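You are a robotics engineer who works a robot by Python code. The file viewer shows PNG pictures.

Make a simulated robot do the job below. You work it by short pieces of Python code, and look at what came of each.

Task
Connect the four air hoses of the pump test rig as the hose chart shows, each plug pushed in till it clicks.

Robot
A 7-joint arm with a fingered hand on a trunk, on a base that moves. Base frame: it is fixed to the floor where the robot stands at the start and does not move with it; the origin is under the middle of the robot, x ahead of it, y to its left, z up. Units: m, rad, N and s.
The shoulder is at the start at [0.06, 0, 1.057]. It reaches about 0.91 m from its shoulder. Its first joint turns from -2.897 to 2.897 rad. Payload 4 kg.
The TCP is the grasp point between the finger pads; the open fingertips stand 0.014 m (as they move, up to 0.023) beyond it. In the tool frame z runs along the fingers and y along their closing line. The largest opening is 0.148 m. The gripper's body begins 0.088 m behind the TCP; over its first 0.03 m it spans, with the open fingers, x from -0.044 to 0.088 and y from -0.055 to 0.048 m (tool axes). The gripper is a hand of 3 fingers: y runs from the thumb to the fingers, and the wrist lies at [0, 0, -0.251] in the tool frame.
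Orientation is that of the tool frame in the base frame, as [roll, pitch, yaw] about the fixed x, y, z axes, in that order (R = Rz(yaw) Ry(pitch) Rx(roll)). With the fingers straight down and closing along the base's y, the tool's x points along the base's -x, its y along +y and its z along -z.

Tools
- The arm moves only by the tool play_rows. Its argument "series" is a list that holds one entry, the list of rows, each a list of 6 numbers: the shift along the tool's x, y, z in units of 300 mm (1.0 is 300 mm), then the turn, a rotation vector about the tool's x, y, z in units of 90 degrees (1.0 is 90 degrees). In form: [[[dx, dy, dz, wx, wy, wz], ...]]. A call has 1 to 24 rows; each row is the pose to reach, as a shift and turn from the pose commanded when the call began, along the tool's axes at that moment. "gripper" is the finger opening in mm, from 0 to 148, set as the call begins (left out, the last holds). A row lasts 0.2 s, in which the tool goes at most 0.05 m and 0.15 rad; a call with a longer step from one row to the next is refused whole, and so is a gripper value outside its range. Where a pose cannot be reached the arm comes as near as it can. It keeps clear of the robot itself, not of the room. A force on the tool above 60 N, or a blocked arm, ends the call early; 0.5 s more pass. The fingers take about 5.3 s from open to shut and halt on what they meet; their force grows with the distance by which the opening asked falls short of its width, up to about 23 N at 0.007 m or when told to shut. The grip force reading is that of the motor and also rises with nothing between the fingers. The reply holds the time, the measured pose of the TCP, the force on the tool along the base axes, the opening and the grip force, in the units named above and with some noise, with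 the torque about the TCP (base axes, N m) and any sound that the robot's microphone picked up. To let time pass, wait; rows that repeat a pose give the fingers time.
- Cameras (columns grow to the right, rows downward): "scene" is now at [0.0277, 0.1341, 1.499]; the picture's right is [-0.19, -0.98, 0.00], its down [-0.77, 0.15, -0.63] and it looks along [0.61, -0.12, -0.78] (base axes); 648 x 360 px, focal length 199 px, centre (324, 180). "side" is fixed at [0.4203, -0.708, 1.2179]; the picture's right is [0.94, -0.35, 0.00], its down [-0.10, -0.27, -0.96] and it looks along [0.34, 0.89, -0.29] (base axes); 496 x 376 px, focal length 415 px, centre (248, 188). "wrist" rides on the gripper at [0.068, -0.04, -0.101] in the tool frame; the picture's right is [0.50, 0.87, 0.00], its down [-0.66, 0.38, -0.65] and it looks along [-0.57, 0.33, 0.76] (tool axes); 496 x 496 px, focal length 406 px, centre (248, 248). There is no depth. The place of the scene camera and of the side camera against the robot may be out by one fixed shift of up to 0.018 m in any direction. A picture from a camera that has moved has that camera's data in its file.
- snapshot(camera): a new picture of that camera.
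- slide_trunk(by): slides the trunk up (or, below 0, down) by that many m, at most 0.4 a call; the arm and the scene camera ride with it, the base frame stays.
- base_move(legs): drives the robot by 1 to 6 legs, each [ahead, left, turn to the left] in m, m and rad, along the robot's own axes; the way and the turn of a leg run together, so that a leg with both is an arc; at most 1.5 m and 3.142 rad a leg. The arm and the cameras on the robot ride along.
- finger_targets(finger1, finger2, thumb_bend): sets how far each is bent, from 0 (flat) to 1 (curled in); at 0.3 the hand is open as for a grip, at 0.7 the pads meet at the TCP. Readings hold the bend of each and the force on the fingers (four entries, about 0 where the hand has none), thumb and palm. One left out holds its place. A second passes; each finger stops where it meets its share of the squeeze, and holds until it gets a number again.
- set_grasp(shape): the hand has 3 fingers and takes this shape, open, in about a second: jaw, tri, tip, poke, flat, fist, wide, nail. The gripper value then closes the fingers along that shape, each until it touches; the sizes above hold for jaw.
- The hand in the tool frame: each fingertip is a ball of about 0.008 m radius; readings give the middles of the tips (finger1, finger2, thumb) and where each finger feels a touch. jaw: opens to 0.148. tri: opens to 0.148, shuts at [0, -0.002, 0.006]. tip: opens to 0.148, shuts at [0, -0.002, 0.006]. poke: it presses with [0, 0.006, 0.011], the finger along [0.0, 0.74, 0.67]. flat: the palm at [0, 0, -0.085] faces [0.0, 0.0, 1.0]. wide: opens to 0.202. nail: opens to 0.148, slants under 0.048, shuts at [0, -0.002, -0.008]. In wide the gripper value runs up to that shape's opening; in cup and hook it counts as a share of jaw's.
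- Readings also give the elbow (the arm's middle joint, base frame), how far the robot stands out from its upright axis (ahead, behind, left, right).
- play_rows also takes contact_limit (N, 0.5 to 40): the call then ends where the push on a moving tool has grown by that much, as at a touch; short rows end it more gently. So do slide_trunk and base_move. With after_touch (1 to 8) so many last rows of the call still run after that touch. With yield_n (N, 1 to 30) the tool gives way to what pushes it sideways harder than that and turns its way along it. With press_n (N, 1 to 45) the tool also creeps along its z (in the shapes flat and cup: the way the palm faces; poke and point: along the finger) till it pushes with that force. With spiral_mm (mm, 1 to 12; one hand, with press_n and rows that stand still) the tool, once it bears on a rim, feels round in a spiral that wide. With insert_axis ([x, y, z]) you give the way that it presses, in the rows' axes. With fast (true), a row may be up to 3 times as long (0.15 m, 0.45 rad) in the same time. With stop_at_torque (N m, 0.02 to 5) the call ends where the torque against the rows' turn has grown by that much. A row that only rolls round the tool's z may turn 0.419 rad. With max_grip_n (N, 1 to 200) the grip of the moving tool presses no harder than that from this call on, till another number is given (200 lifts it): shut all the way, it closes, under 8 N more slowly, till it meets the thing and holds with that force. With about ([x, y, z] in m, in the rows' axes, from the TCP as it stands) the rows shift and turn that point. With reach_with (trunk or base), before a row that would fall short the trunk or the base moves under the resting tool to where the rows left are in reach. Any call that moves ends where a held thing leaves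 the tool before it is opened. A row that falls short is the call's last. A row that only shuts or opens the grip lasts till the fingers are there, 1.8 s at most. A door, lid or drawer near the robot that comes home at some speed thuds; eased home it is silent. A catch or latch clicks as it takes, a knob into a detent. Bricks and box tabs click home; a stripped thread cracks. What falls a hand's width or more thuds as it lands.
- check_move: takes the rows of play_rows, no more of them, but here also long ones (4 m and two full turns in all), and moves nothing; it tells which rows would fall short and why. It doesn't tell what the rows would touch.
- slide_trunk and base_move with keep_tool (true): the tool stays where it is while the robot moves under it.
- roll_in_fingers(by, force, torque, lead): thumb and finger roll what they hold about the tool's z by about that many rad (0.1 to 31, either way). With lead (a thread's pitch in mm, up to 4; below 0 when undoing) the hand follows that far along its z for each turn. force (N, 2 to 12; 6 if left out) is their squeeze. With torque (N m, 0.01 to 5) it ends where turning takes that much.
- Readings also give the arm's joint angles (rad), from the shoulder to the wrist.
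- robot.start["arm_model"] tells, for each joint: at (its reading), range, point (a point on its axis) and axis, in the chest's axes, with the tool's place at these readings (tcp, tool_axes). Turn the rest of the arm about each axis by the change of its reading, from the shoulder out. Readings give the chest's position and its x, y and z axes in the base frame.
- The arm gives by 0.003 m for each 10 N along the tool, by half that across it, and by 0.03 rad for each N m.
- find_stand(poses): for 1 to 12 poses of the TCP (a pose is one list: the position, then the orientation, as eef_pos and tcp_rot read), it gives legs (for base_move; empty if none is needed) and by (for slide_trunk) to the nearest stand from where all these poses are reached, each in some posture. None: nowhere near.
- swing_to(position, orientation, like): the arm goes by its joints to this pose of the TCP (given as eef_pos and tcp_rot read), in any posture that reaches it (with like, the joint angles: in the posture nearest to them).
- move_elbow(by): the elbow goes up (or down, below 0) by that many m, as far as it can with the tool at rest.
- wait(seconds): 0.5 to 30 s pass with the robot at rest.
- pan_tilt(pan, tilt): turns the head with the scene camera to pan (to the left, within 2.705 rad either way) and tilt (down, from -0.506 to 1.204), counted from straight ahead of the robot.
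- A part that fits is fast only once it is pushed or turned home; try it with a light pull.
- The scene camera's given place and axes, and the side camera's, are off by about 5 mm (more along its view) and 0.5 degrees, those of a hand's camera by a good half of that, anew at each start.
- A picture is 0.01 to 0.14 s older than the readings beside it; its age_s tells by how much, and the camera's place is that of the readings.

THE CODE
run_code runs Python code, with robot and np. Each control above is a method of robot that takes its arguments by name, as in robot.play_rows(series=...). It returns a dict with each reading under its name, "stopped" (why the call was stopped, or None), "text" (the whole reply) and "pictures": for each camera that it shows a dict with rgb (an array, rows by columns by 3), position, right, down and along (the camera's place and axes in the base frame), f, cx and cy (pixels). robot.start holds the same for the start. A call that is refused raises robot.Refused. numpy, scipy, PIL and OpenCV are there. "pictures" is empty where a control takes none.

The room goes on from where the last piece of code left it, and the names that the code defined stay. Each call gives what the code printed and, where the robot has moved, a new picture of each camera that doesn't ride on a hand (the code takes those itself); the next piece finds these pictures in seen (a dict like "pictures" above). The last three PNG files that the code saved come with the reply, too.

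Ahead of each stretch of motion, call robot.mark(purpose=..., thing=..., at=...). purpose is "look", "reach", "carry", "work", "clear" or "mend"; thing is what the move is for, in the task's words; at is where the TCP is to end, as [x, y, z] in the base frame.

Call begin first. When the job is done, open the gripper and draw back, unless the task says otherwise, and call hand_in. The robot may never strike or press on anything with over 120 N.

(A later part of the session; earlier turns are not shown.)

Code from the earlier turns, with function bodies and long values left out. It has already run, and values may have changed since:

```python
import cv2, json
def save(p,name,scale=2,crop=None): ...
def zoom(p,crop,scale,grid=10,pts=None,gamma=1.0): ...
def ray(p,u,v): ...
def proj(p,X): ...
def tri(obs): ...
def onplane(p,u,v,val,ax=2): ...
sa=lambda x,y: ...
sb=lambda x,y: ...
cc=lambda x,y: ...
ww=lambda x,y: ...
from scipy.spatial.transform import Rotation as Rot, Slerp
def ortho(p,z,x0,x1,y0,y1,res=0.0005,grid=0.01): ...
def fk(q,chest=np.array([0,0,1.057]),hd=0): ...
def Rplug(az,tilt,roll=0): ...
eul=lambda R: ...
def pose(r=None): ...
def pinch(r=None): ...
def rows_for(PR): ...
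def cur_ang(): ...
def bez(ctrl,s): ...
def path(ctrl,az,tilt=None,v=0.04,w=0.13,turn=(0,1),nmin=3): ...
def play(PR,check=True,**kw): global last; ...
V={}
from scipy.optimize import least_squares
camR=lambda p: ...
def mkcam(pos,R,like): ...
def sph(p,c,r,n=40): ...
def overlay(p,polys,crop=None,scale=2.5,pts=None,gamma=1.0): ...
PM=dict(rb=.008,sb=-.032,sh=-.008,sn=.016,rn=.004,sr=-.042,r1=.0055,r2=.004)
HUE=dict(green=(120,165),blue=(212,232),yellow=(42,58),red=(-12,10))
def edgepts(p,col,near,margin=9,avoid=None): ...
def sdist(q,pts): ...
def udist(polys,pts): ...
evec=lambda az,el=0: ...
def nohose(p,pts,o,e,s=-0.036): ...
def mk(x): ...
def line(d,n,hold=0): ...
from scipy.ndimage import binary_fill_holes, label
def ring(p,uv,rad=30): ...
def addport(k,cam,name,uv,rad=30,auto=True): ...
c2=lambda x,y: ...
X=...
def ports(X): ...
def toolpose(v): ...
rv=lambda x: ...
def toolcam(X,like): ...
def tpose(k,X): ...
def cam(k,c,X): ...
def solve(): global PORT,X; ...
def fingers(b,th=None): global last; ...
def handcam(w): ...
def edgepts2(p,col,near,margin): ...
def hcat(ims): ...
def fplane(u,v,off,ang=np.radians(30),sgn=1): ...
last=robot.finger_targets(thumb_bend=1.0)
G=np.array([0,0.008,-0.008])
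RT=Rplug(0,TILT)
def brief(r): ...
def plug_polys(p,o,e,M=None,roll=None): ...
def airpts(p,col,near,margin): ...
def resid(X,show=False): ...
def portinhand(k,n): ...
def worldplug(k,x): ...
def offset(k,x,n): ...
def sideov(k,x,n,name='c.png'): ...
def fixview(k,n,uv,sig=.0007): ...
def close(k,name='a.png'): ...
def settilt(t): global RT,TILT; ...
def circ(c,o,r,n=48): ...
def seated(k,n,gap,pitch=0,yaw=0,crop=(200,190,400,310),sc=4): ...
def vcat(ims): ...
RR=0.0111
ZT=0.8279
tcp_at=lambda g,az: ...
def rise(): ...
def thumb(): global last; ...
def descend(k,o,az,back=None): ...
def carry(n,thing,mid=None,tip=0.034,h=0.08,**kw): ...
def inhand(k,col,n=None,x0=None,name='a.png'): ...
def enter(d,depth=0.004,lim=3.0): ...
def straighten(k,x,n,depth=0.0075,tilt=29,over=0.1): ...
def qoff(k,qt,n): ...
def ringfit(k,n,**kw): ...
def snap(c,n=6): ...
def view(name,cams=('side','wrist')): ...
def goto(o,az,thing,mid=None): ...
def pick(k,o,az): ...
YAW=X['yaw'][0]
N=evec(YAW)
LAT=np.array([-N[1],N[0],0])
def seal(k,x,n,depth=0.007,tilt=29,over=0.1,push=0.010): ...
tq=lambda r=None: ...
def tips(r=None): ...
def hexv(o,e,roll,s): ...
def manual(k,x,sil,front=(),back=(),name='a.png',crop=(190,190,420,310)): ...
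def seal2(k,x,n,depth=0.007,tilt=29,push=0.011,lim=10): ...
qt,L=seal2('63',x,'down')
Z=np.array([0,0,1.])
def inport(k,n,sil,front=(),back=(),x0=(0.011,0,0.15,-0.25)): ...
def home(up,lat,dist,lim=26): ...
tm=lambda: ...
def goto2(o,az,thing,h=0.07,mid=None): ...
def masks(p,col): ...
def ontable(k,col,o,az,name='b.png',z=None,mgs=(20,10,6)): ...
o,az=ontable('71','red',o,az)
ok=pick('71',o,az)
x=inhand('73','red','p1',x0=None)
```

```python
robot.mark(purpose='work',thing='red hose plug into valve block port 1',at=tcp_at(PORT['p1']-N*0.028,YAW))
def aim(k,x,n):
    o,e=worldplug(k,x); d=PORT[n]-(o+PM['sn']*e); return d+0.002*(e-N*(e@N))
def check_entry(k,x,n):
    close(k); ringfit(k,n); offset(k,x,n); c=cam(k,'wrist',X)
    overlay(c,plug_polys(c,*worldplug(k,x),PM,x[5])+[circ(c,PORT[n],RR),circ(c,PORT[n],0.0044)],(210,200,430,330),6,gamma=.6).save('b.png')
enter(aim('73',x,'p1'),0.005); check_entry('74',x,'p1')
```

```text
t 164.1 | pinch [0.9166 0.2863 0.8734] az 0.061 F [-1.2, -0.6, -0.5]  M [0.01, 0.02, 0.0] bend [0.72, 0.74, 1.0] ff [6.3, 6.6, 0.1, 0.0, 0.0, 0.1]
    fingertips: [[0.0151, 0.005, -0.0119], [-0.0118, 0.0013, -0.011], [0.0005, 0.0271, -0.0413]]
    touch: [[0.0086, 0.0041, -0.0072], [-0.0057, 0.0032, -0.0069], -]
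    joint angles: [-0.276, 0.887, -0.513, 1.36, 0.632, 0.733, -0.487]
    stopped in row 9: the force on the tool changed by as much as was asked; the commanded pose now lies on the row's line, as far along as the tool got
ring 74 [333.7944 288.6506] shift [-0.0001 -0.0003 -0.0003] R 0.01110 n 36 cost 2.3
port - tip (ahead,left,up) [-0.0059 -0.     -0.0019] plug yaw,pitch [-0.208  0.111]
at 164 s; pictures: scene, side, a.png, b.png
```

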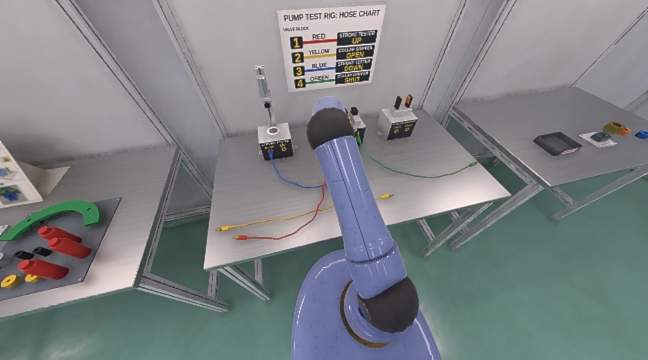

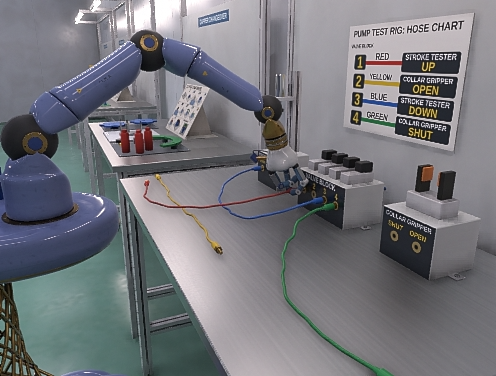

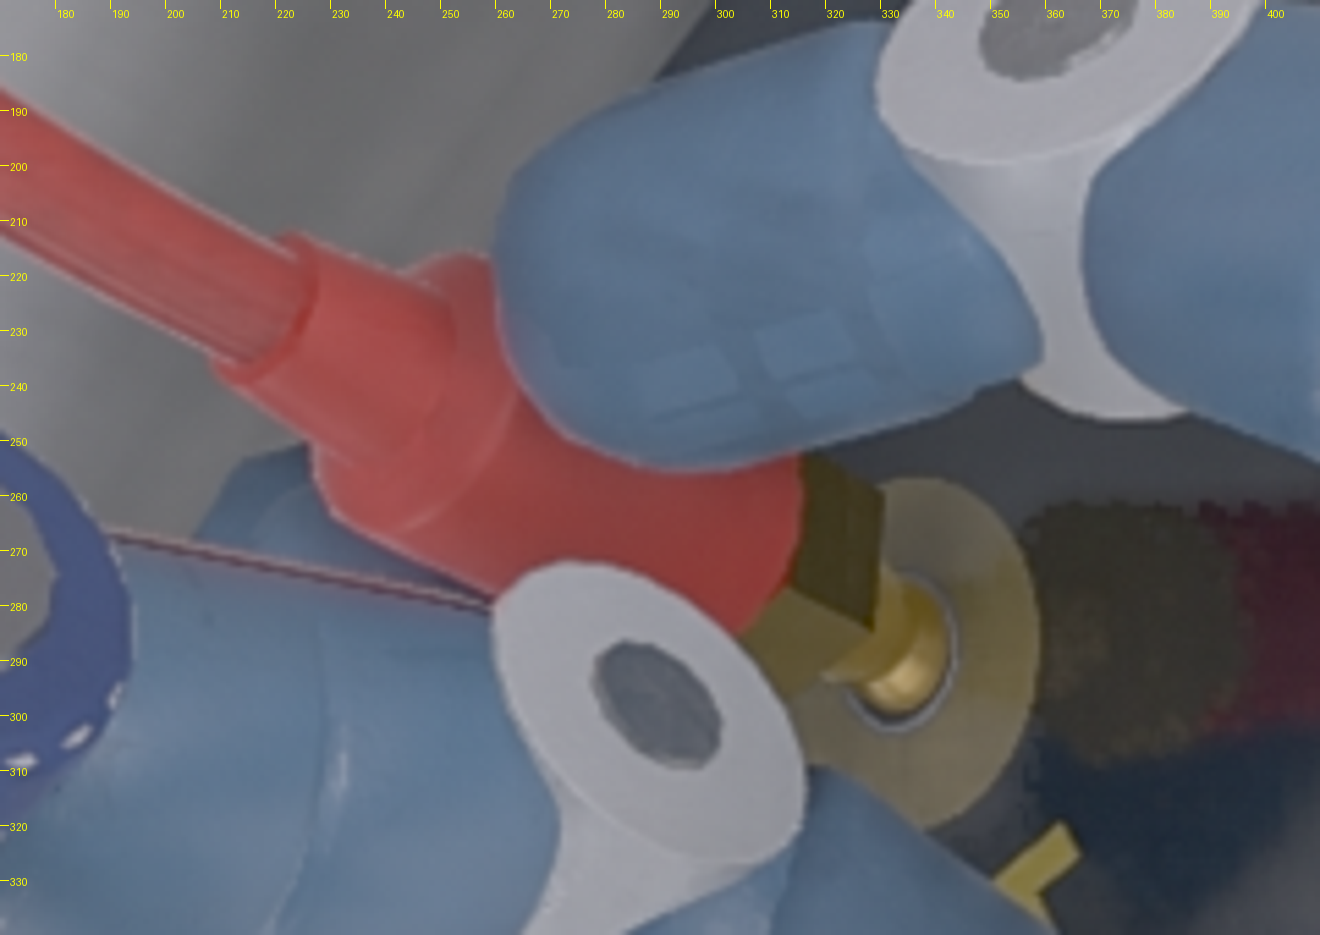

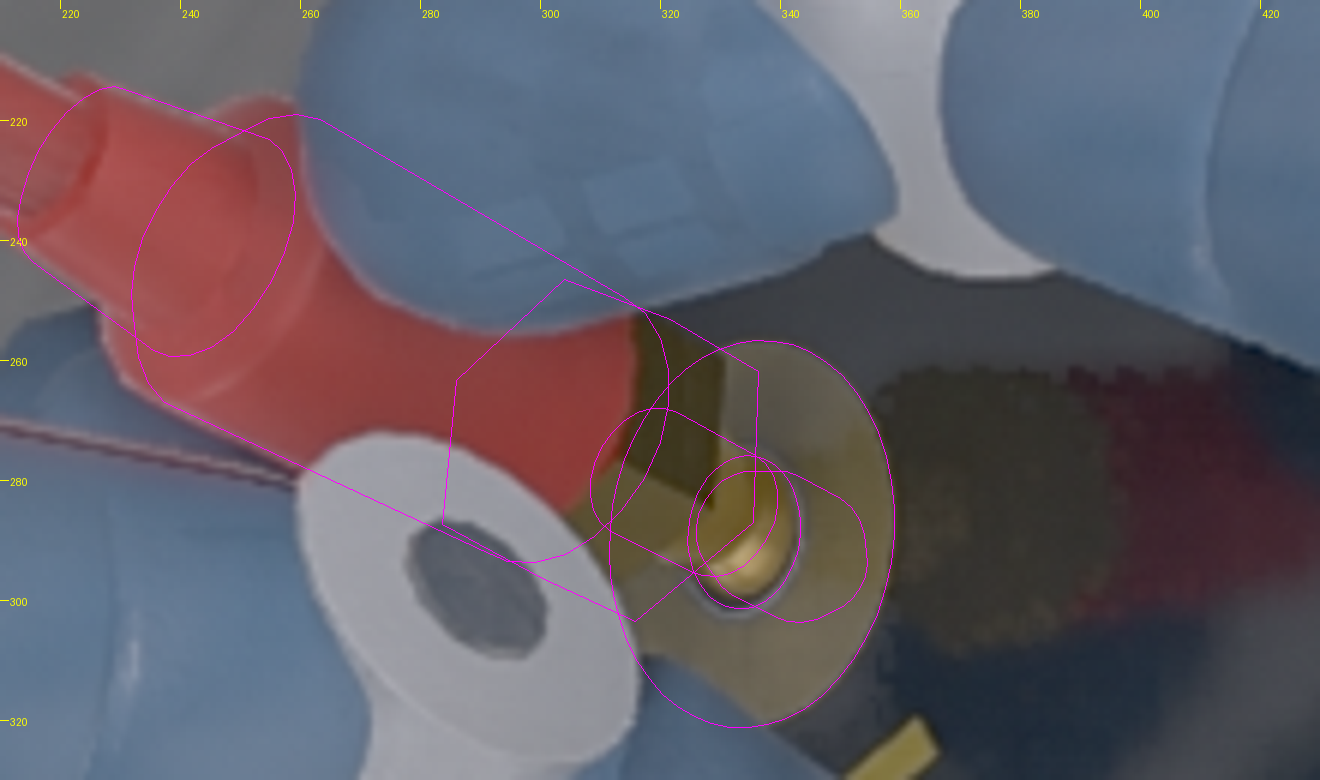

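```python
def seal2(k,x,n,depth=0.007,tilt=29,push=0.011,lim=10):
    mid=((np.array(V[k]['r']['fingertips'])[:2]-G)@RT.T).mean(0); e=evec(x[3],x[4]); s=(mid[0]+0.002-x[0])/e[0]; q=x[:3]+e*s; L=PM['sn']-s
    qt=RT.T@q+G; p,R=tpose(k,X); q0=p+R@qt; dq=PORT[n]-N*(L-depth)-q0; print('L %.4f move'%L,[round(float(z),4) for z in (dq@N,dq@LAT,dq[2])])
    p,R0=pose(); c=p+R0@qt; w=Rot.from_matrix(Rplug(YAW,np.radians(tilt))@R.T).as_rotvec(); PR=[]; dn=N*(dq@N); dl=dq-dn
    for f,u,t,a in ((.4,.12,0,0),(.8,.42,.05,0),(1,.78,.2,0),(1,1,.45,.08),(1,1,.7,.25),(1,1,.9,.45),(1,1,1,.66),(1,1,1,.86),(1,1,1,1),(1,1,1,1)):
        Q=rv(w*t)@R0; PR.append((c+dn*f+dl*u+N*push*a-Q@qt,Q))
    play(PR,check=False,contact_limit=lim); settilt(tilt); return qt,L
def check_seal(k,n):
    close(k); ringfit(k,n); qoff(k,qt,n); qoff(k,tq(),n); qoff(k,tm(),n)
    vcat([seated(k,n,g_,crop=(170,190,400,310),sc=4) for g_ in (0.007,0.010)]).save('b.png')
qt,L=seal2('74',x,'p1'); check_seal('75','p1')
```

```text
L 0.0427 move [-0.0001, -0.0089, 0.0029]
t 166.3 | pinch [0.9269 0.2788 0.8754] az 0.065 F [-4.8, 0.4, -1.3]  M [-0.01, -0.05, 0.05] bend [0.73, 0.74, 1.0] ff [7.6, 6.8, 0.0, 0.1, 0.0, 0.0]
    fingertips: [[0.0165, 0.0029, -0.0124], [-0.0125, 0.0008, -0.0124], [0.0005, 0.0271, -0.0413]]
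    touch: [[0.0091, 0.0032, -0.0069], [-0.0061, 0.0012, -0.0086], -]
    joint angles: [-0.192, 0.801, -0.37, 1.531, 0.754, 0.435, -0.689]
ring 75 [320.3149 251.8522] shift [-0.0003 -0.001   0.0003] R 0.01110 n 30 cost 2.9
port - pinch point [ 0.0264 -0.0002  0.0003]
port - pinch point [ 0.0279 -0.0004  0.0016]
port - pinch point [ 0.0305 -0.0009 -0.0023]
at 166 s; pictures: scene, side, a.png, b.png
```

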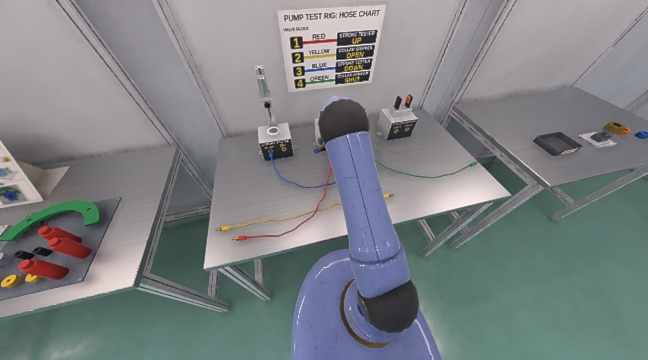

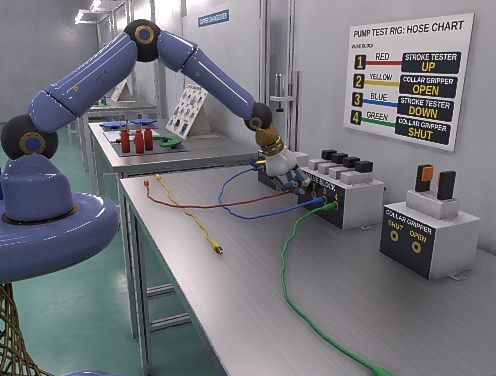

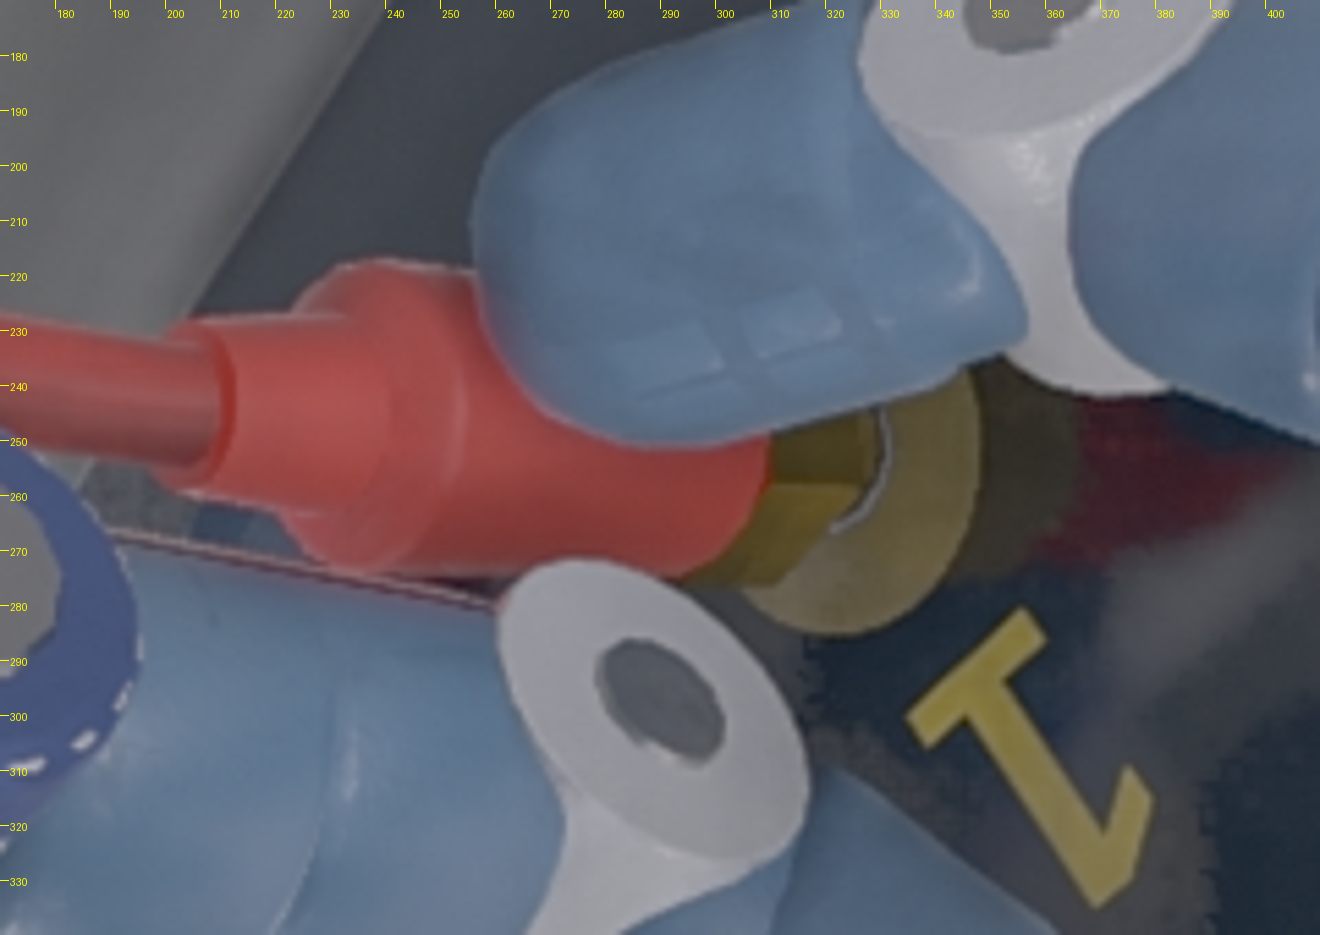

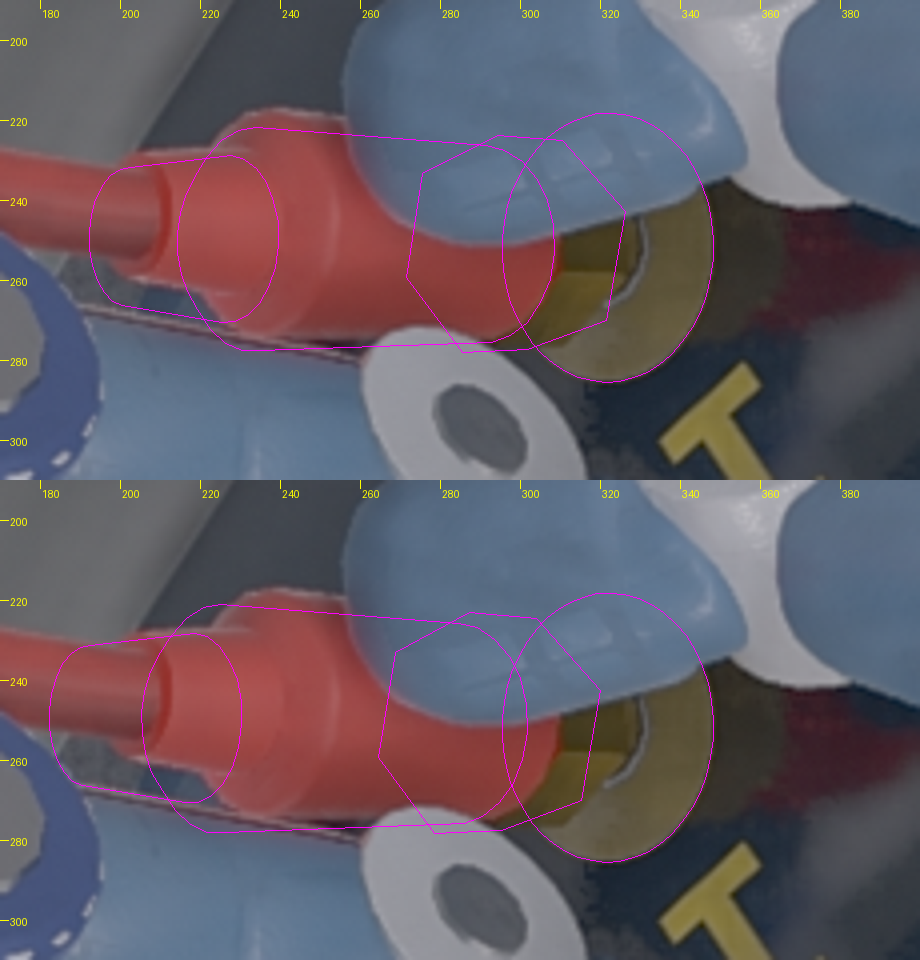

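```python
TH=np.zeros((496,496),np.uint8); cv2.fillPoly(TH,[np.array([(100,236),(165,240),(196,261),(256,274),(262,269),(280,266),(302,274),(319,295),(330,320),(330,360),(100,360)],np.int32)],1)
def colpts(c,col,near,mg,smin=None):
    a=np.asarray(c['rgb'],np.float32)/255; h,s,v=cv2.split(cv2.cvtColor(a,cv2.COLOR_RGB2HSV)); m,_,fg=masks(c,col)
    if smin is not None: m=m&(s*v*255>smin)
    roi=np.zeros(m.shape,np.uint8)
    for q in near: cv2.fillConvexPoly(roi,np.round(q-.5).astype(np.int32),1)
    roi=cv2.dilate(roi,np.ones((2*mg+1,)*2,np.uint8)); m=binary_fill_holes(cv2.morphologyEx(m.astype(np.uint8),cv2.MORPH_CLOSE,np.ones((3,3),np.uint8)))
    big=cv2.resize(cv2.GaussianBlur(m.astype(np.float32),(0,0),.7),None,fx=2,fy=2); cs,_=cv2.findContours((big>.5).astype(np.uint8),cv2.RETR_EXTERNAL,cv2.CHAIN_APPROX_NONE)
    pts=(np.vstack([x[:,0] for x in cs if len(x)>120])[::4]+.5)/2
    f=cv2.dilate(cv2.morphologyEx(fg.astype(np.uint8),cv2.MORPH_OPEN,np.ones((7,7),np.uint8)),np.ones((9,9),np.uint8))|TH; i=pts.astype(int)
    return pts[(roi[i[:,1],i[:,0]]>0)&(f[i[:,1],i[:,0]]==0)]
def autoport(k,col,n,y=(0.008,0,0.06),smin=None):
    c=cam(k,'wrist',X); y=np.array(y)
    def oe(y): e=evec(YAW+y[1],y[2]); return PORT[n]+N*(0.013-y[0])-e*0.013,e
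    for mg in (22,8):
        o,e=oe(y); pts=nohose(c,colpts(c,col,plug_polys(c,o,e)[:2],mg,smin),o,e,-0.037)
        s=least_squares(lambda y:np.r_[udist(plug_polys(c,*oe(y))[:2],pts)+.8,y[1]/.03],y,loss='soft_l1',f_scale=1.5,x_scale=[.001,.02,.02],max_nfev=12); y=s.x
    print('gap,yaw,pitch',y,'med %.2f n %d'%(np.median(abs(s.fun)),len(pts))); return oe(y)+(y,np.median(abs(s.fun)))
ow,ew,y,md=autoport('75','red','p1'); c=cam('75','wrist',X); overlay(c,plug_polys(c,ow,ew)[:2],(170,190,400,310),5,gamma=.6).save('c.png')
JT=np.array([0,0.004,0.0082])
def regrip(k,col,n,y0,smin=None):
    fingers(0.635); V[k]={'wrist':snap('wrist',2),'r':last}; ringfit(k,n); ow,ew,y,md=autoport(k,col,n,[y0[0]+.001,0,0.07],smin); c=cam(k,'wrist',X)
    p,R=tpose(k,X); d=ow-0.0392*ew-Z*0.0005-(p+R@JT); print('move',d@N,d@LAT,d[2]); ok=md<1.5 and 0.002<y[0]<0.0135 and abs(y[1])<.15 and -.02<y[2]<.25
    if ok:
        play([(pose()[0]+d*u,pose()[1]) for u in (.25,.65,.93,1)],check=False); fingers(0.70)
    overlay(c,plug_polys(c,ow,ew)[:2],(170,190,400,310),5,gamma=.6).save('b.png'); return ok
assert md<1.5
ok=regrip('76','red','p1',y); print(ok)
close('77'); X['n77']=X['n76'].copy(); qoff('77',tm(),'p1')
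```

```text
gap,yaw,pitch [ 0.0059 -0.0123  0.0252] med 0.51 n 36
t 167.6 | pinch [0.9282 0.2798 0.8761] az 0.065 F [0.1, 0.5, 0.4] [-1.06, 0.34, 0.06] M [-0.07, 0.0, 0.01] bend [0.7, 0.7, 1.0] ff [2.9, 2.7, 0.0, 0.0, 0.0, 0.1]
    fingertips: [[0.0129, 0.0055, -0.0007], [-0.0123, 0.0063, 0.0013], [-0.0003, 0.0288, -0.0387]]
    touch: [[0.0072, 0.0059, -0.0038], [-0.0062, 0.0071, -0.0013], -]
    joint angles: [-0.195, 0.805, -0.374, 1.522, 0.752, 0.44, -0.682]
grip 2.5 0.0316
ring 76 [315.2182 253.307 ] shift [-0.0008 -0.0004  0.0003] R 0.01110 n 30 cost 4.7
gap,yaw,pitch [ 0.0065 -0.003   0.047 ] med 0.44 n 50
move -0.028699291625974045 0.00039605243958440423 0.011722753074981385
t 168.5 | pinch [0.9017 0.2778 0.887 ] az 0.065 F [-0.5, -0.4, -0.3]  M [0.02, 0.0, -0.04] bend [0.6, 0.63, 1.0] ff [0.0, 0.0, 0.1, 0.0, 0.0, 0.0]
    fingertips: [[0.0229, 0.0128, 0.0069], [-0.019, 0.0114, 0.0047], [0.0002, 0.0278, -0.0401]]
    joint angles: [-0.187, 0.719, -0.351, 1.642, 0.756, 0.394, -0.724]
    stopped in row 3: the held thing left the tool; the commanded pose is now the measured one
t 169.6 | pinch [0.9014 0.278  0.8872] az 0.064 F [-1.2, 0.1, 0.1] [-0.39, -0.16, 0.93] M [-0.03, 0.0, 0.01] bend [0.65, 0.67, 1.0] ff [3.9, 4.0, 0.0, 0.0, 0.0, 0.0]
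    fingertips: [[0.0136, 0.0048, 0.0091], [-0.0102, 0.0029, 0.0081], [0.0001, 0.0292, -0.0381]]
    touch: [[0.0073, 0.0097, 0.0102], [-0.0055, 0.0077, 0.0092], -]
    joint angles: [-0.188, 0.719, -0.353, 1.641, 0.754, 0.4, -0.721]
grip 4.1 0.0394
True
port - pinch point [ 0.044  -0.0012  0.0039]
at 170 s; pictures: scene, side, c.png, b.png, a.png
```

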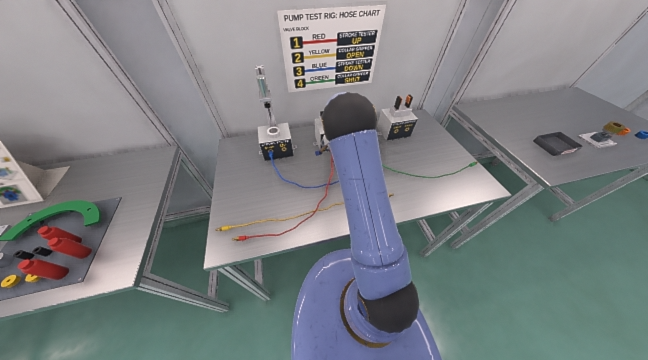

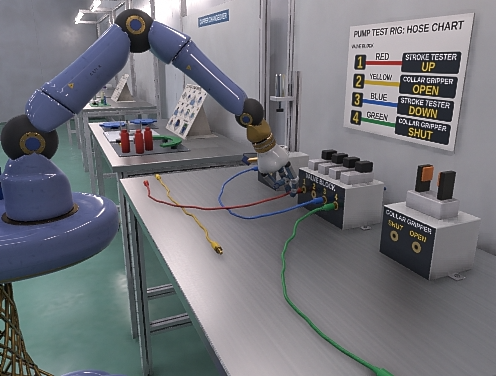

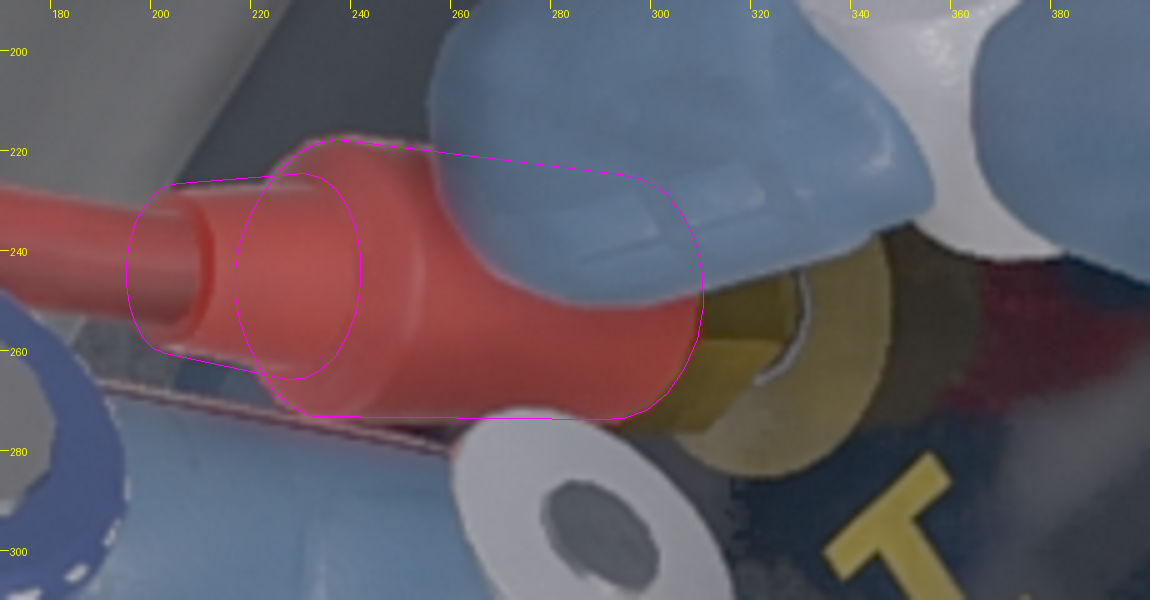

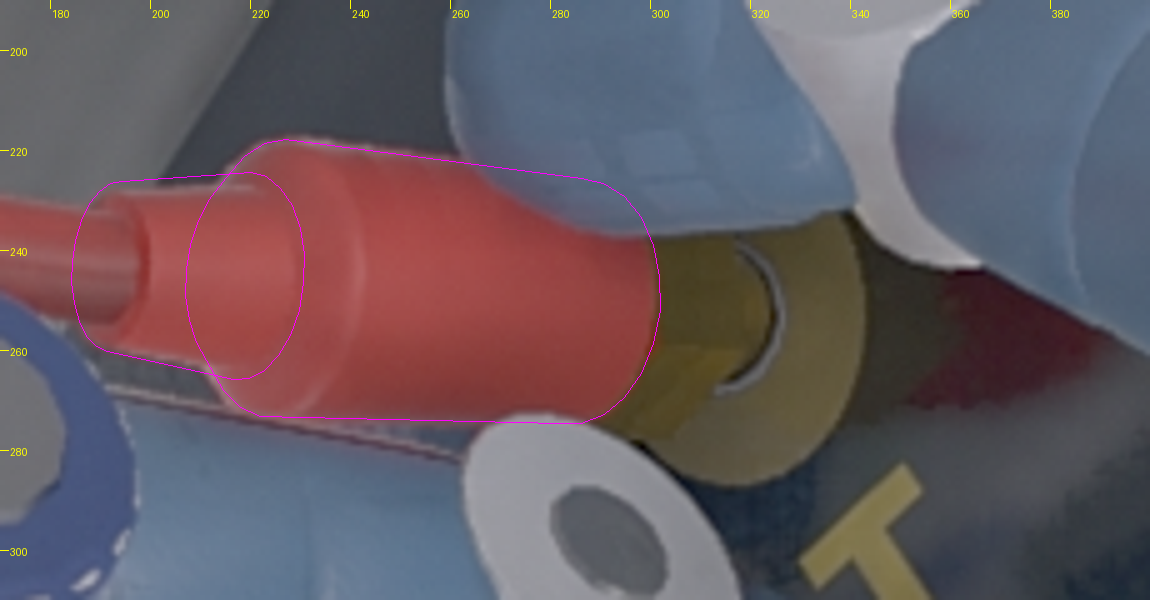

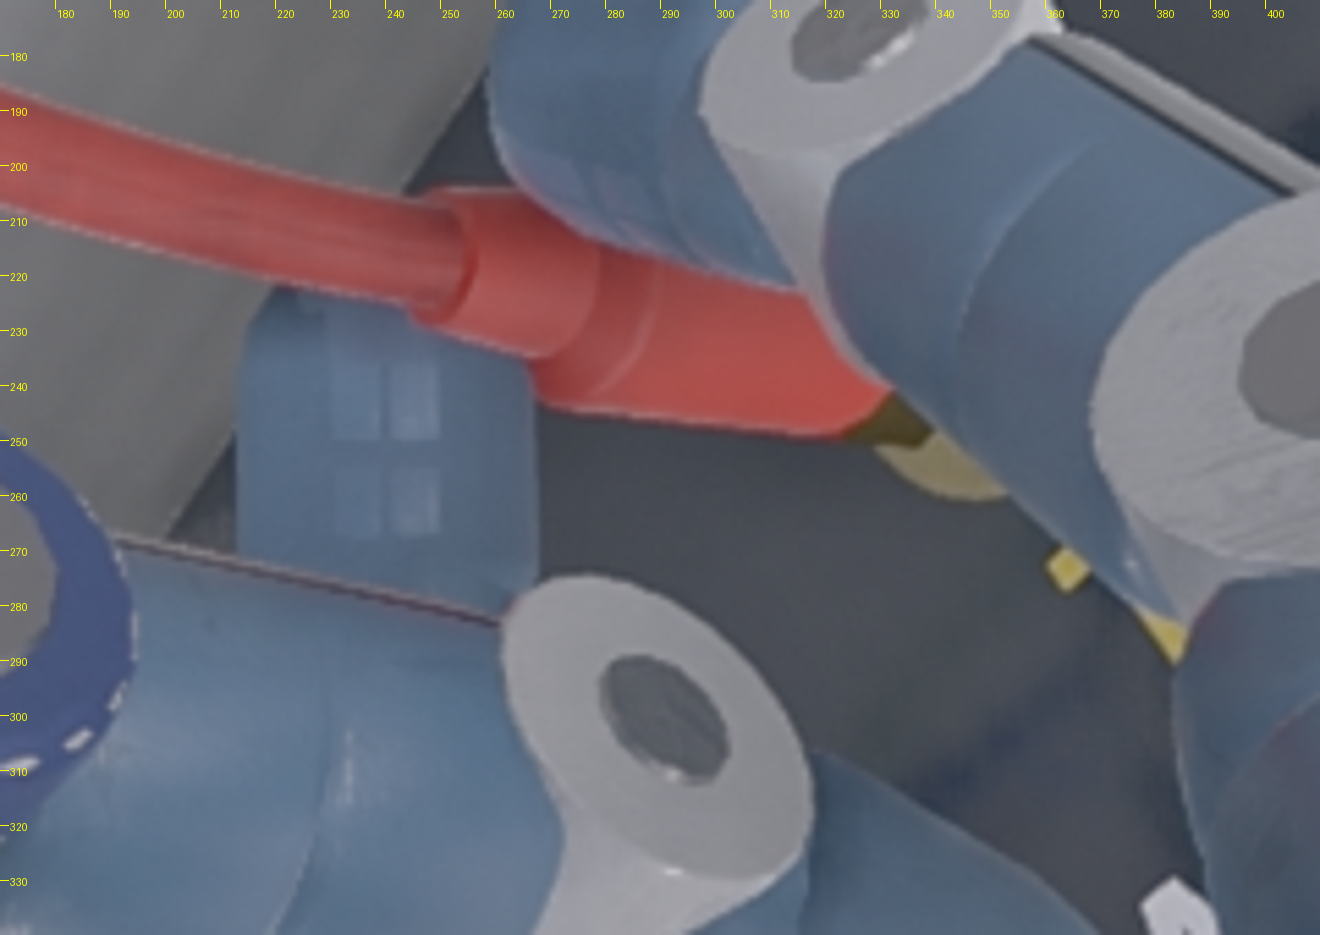

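```python
close('78'); X['n78']=X['n76'].copy(); ow,ew,y,md=autoport('78','red','p1')
print(np.abs(V['78']['wrist']['rgb']-V['77']['wrist']['rgb'])[170:260,240:400].mean())
```

```text
gap,yaw,pitch [0.0066 0.0365 0.0647] med 0.79 n 33
2.0984166666666666
at 170 s; pictures: a.png
```

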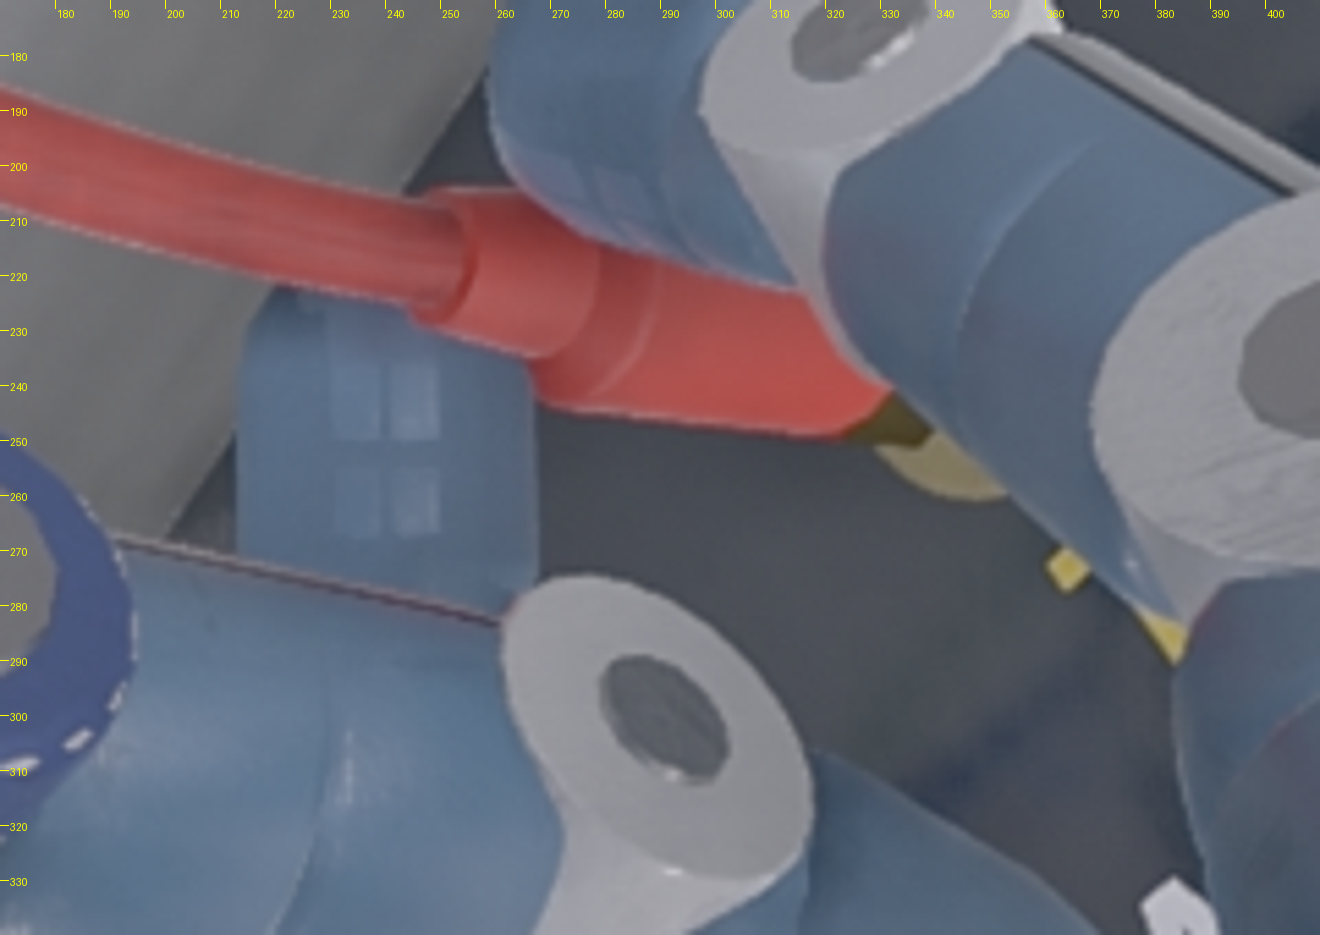

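```python
fingers(0.70); view('79'); X['n79']=X['n76'].copy(); d=qoff('79',tm(),'p1')
home(d[2]-0.0003,d[1]*0+d@LAT,d@N-0.0373+0.013)
close('80'); X['n80']=X['n76'].copy(); qoff('80',tm(),'p1'); seated('80','p1',0.001,crop=(170,170,400,310),sc=5).save('b.png')
```

```text
t 170.5 | pinch [0.9015 0.2775 0.887 ] az 0.065 F [-3.1, 0.1, 0.1] [-2.69, 0.05, 0.14] M [0.0, -0.01, 0.01] bend [0.7, 0.69, 1.0] ff [8.1, 5.0, 0.0, 0.0, 0.1, 0.0]
    fingertips: [[0.0071, 0.0052, 0.0049], [-0.0093, 0.005, 0.0063], [0.0006, 0.0279, -0.0414]]
    touch: [[0.007, 0.0105, 0.007], [-0.005, 0.0087, 0.0062], -]
    joint angles: [-0.188, 0.719, -0.353, 1.642, 0.754, 0.4, -0.721]
grip 6.4 0.0378
port - pinch point [0.0445 0.0018 0.001 ]
t 173.3 | pinch [0.9139 0.2794 0.889 ] az 0.065 F [-19.1, -0.8, 1.5] [-19.57, -0.4, 0.74] M [-0.02, 0.08, -0.05] bend [0.7, 0.7, 1.0] ff [10.1, 10.3, 0.1, 0.1, 0.0, 0.0]
    fingertips: [[0.0089, -0.0005, 0.0051], [-0.012, -0.001, 0.0053], [0.0004, 0.0276, -0.0389]]
    touch: [[0.0055, 0.0025, 0.0064], [-0.0078, 0.0031, 0.0063], -]
    joint angles: [-0.204, 0.761, -0.38, 1.564, 0.731, 0.45, -0.672]
    heard: snap
port - pinch point [0.0367 0.0007 0.0019]
at 173 s; pictures: scene, side, a.png, b.png
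```

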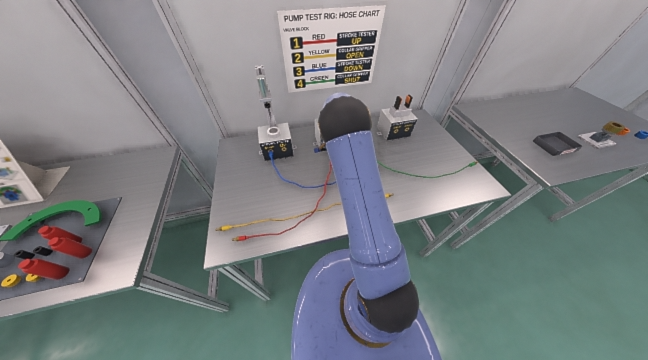

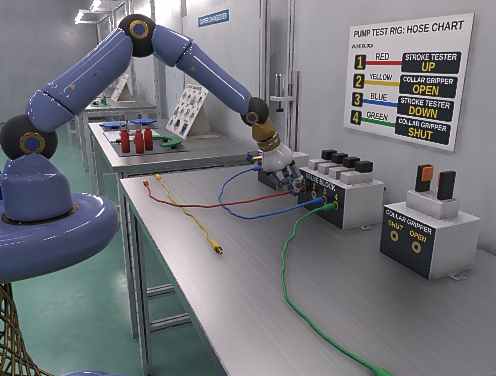

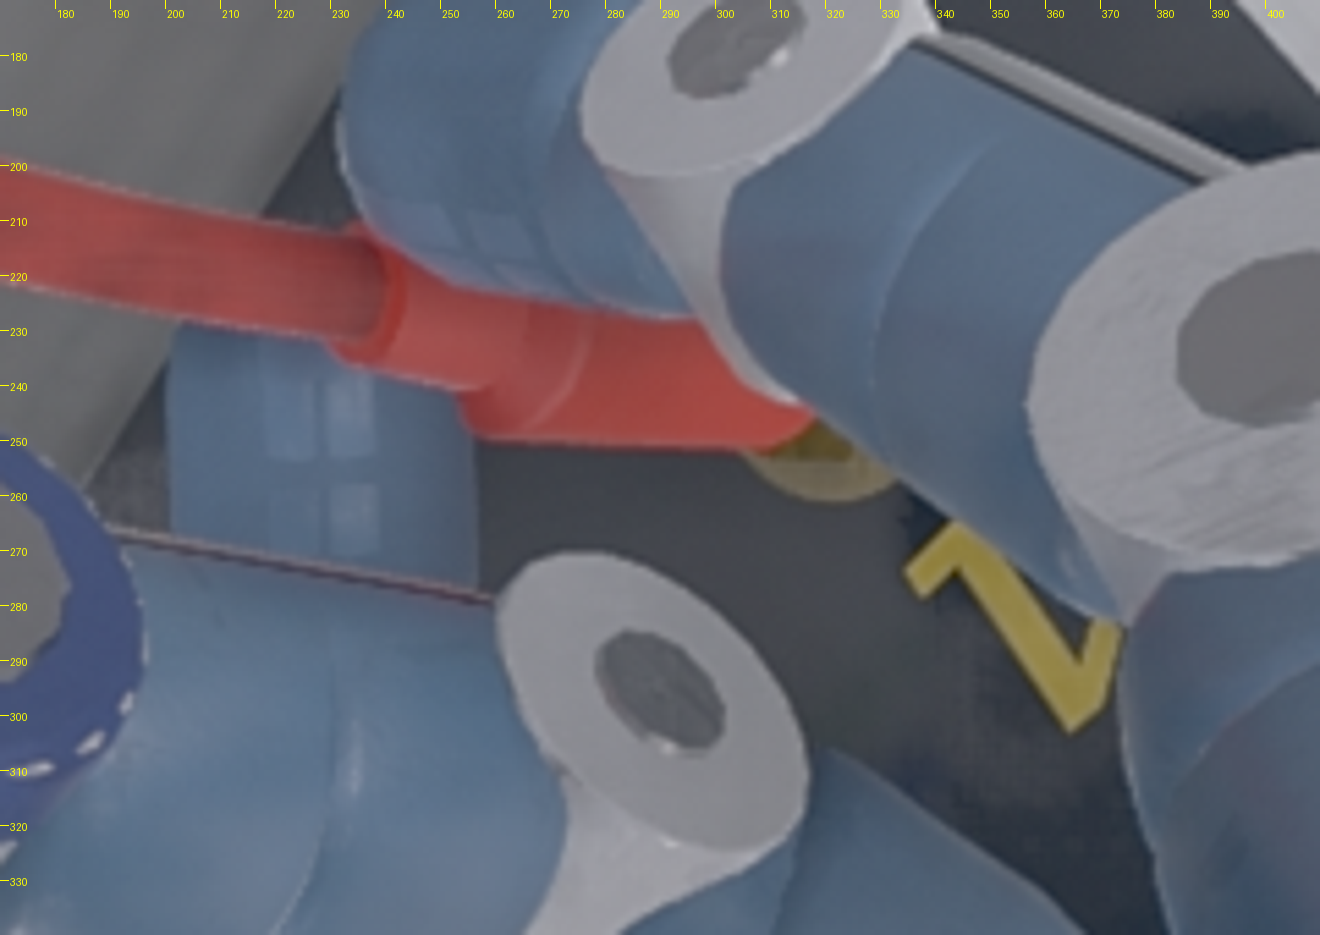

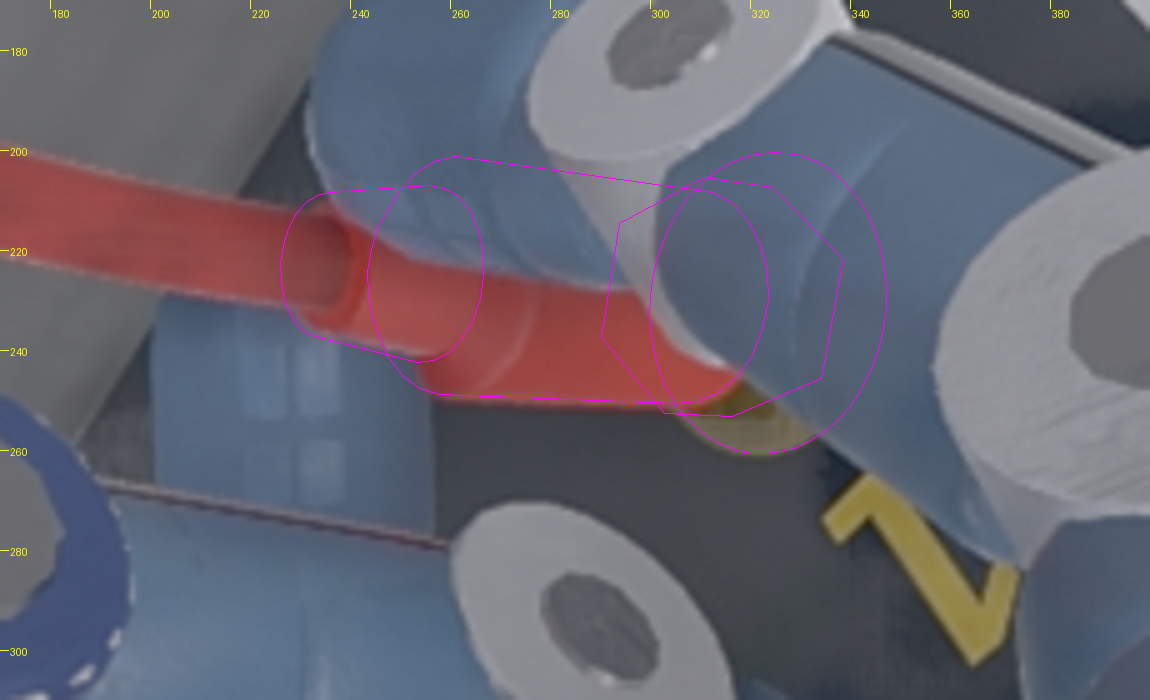

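```python
def pullrelease(k,n,thing,dist=0.0205):
    play(line(-N*dist,4,2),check=False); V[k+'p']={'wrist':snap('wrist',2),'r':last}; qoff(k+'p',tm(),n)
    robot.mark(purpose='clear',thing=thing,at=[float(a) for a in pose()[0]])
    fingers(0.63); view(k,('side','scene','wrist')); ringfit(k,n); seated(k,n,0.001,crop=(170,170,400,310),sc=5).save('b.png')
pullrelease('81','p1','red hose plug')
ortho(cam('81','scene',X),ZT,0.45,0.85,0.2,0.85,0.0005,0.05).save('c.png')
```

```text
t 174.7 | pinch [0.9028 0.2773 0.8861] az 0.064 F [7.5, 0.3, 0.7] [5.46, -0.63, -0.91] M [-0.02, 0.04, -0.02] bend [0.7, 0.69, 1.0] ff [1.5, 1.9, 0.0, 0.0, 0.1, 0.1]
    fingertips: [[0.0089, 0.0022, 0.0054], [-0.0076, 0.005, 0.0057], [-0.0001, 0.0279, -0.0411]]
    touch: [[0.0034, 0.0052, 0.0067], [-0.0028, 0.0063, 0.0048], -]
    joint angles: [-0.187, 0.719, -0.346, 1.641, 0.747, 0.393, -0.714]
port - pinch point [ 0.0429 -0.001   0.0032]
t 176.0 | pinch [0.9006 0.2782 0.8861] az 0.065 F [0.3, 0.2, -1.1] [1.63, 0.13, -0.3] M [0.04, 0.0, -0.02] bend [0.63, 0.63, 1.0] ff [0.0, 0.0, 0.0, 0.0, 0.0, 0.0]
    fingertips: [[0.0185, 0.0102, 0.0056], [-0.0184, 0.01, 0.0064], [-0.0003, 0.0279, -0.0394]]
    joint angles: [-0.187, 0.716, -0.346, 1.648, 0.747, 0.393, -0.716]
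grip 0.1 0.0371
ring 81 [347.8717 235.4643] shift [ 0.0001 -0.0001  0.0002] R 0.01110 n 27 cost 4.3
at 176 s; pictures: scene, side, b.png, c.png
```

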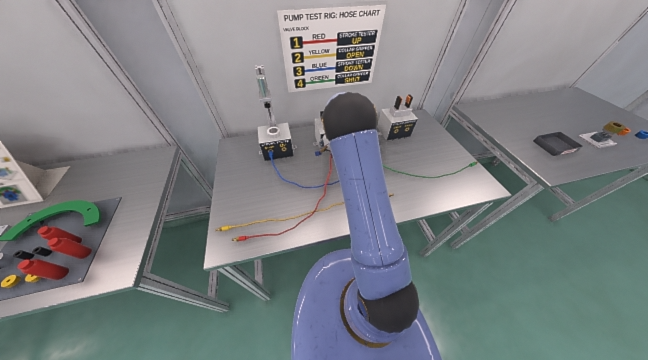

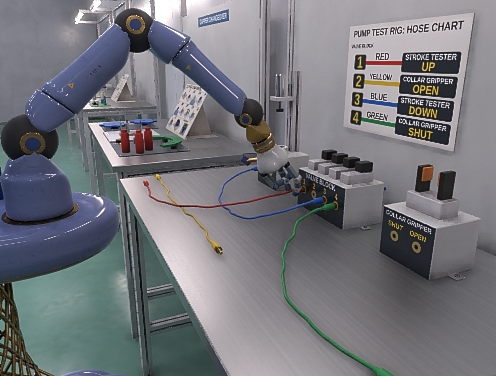

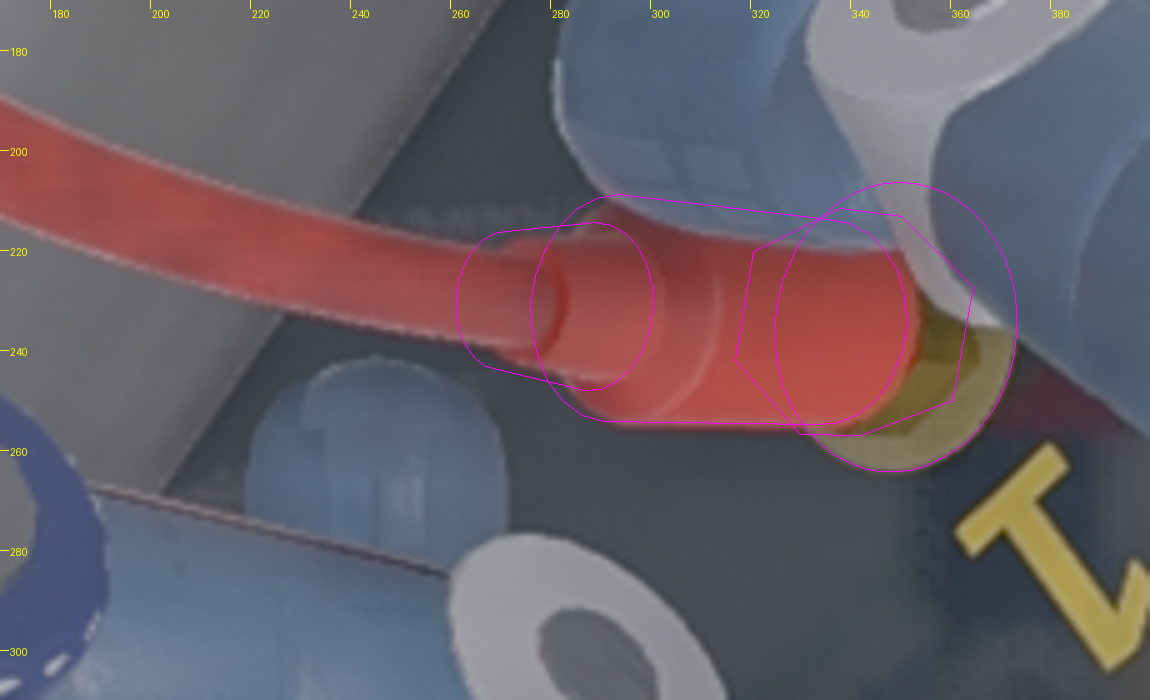

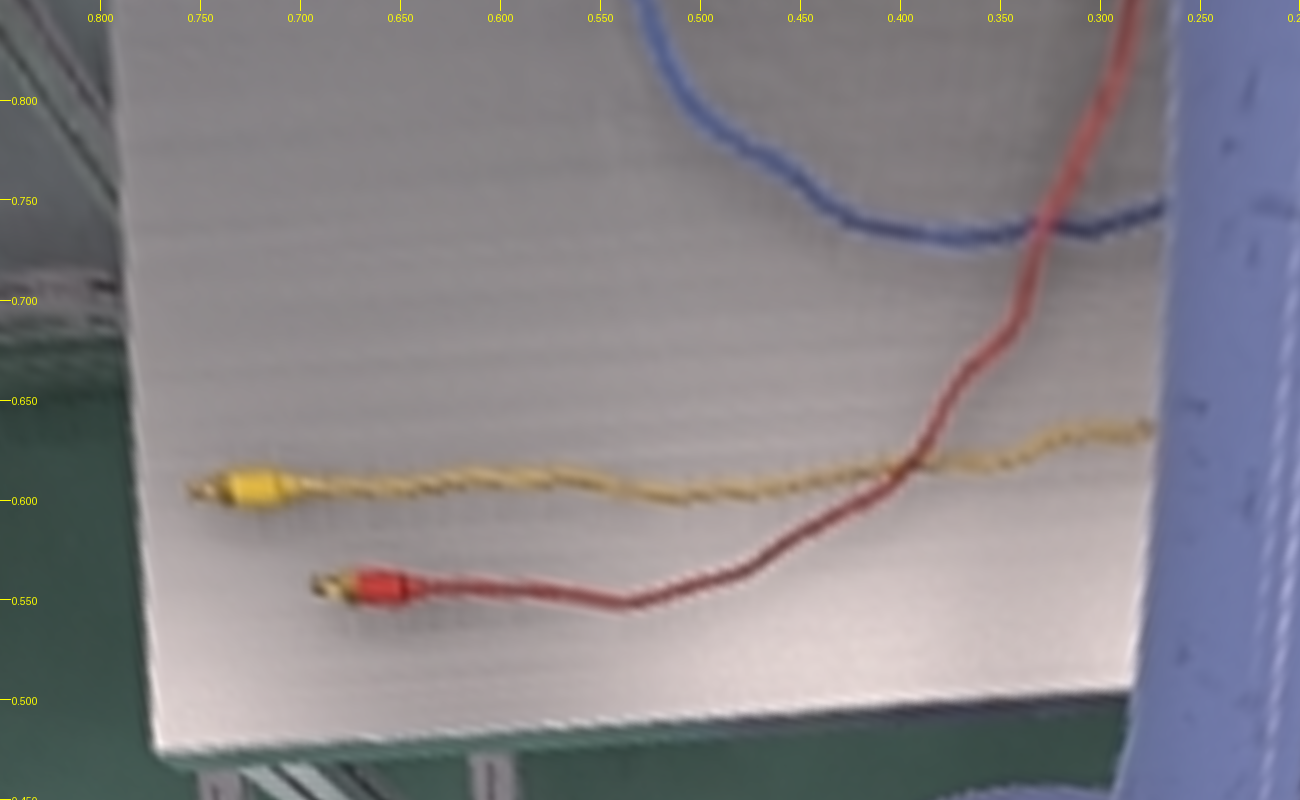

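```python
o,az=np.array([0.5565,0.679,ZT]),1.57
goto2(o,az,'red hose, second plug')
view('82'); save(V['82']['wrist'],'a.png',2)
o,az=ontable('82','red',o,az)
```

```text
17 every row is in reach
fingertips at the last pose, as now bent (base frame): [[0.54, 0.659, 0.85], [0.576, 0.659, 0.85], [0.557, 0.662, 0.899]]
t 179.9 | pinch [0.5594 0.6532 0.8646] az 1.566 F [0.7, 0.4, 0.1]  M [-0.01, -0.01, 0.0] bend [0.64, 0.64, 0.52] ff [0.1, 0.0, 0.0, 0.0, 0.1, 0.1]
    fingertips: [[0.0237, 0.0144, -0.0081], [-0.0242, 0.0137, -0.0082], [-0.0001, -0.0289, -0.0077]]
    joint angles: [-0.66, 0.459, 0.131, 2.094, 0.421, 0.394, -1.164]
on table [0.5569 0.6757 0.8279] az 1.548 roll -0.07 rms 0.52 n 235
at 180 s; pictures: scene, side, a.png, b.png
```

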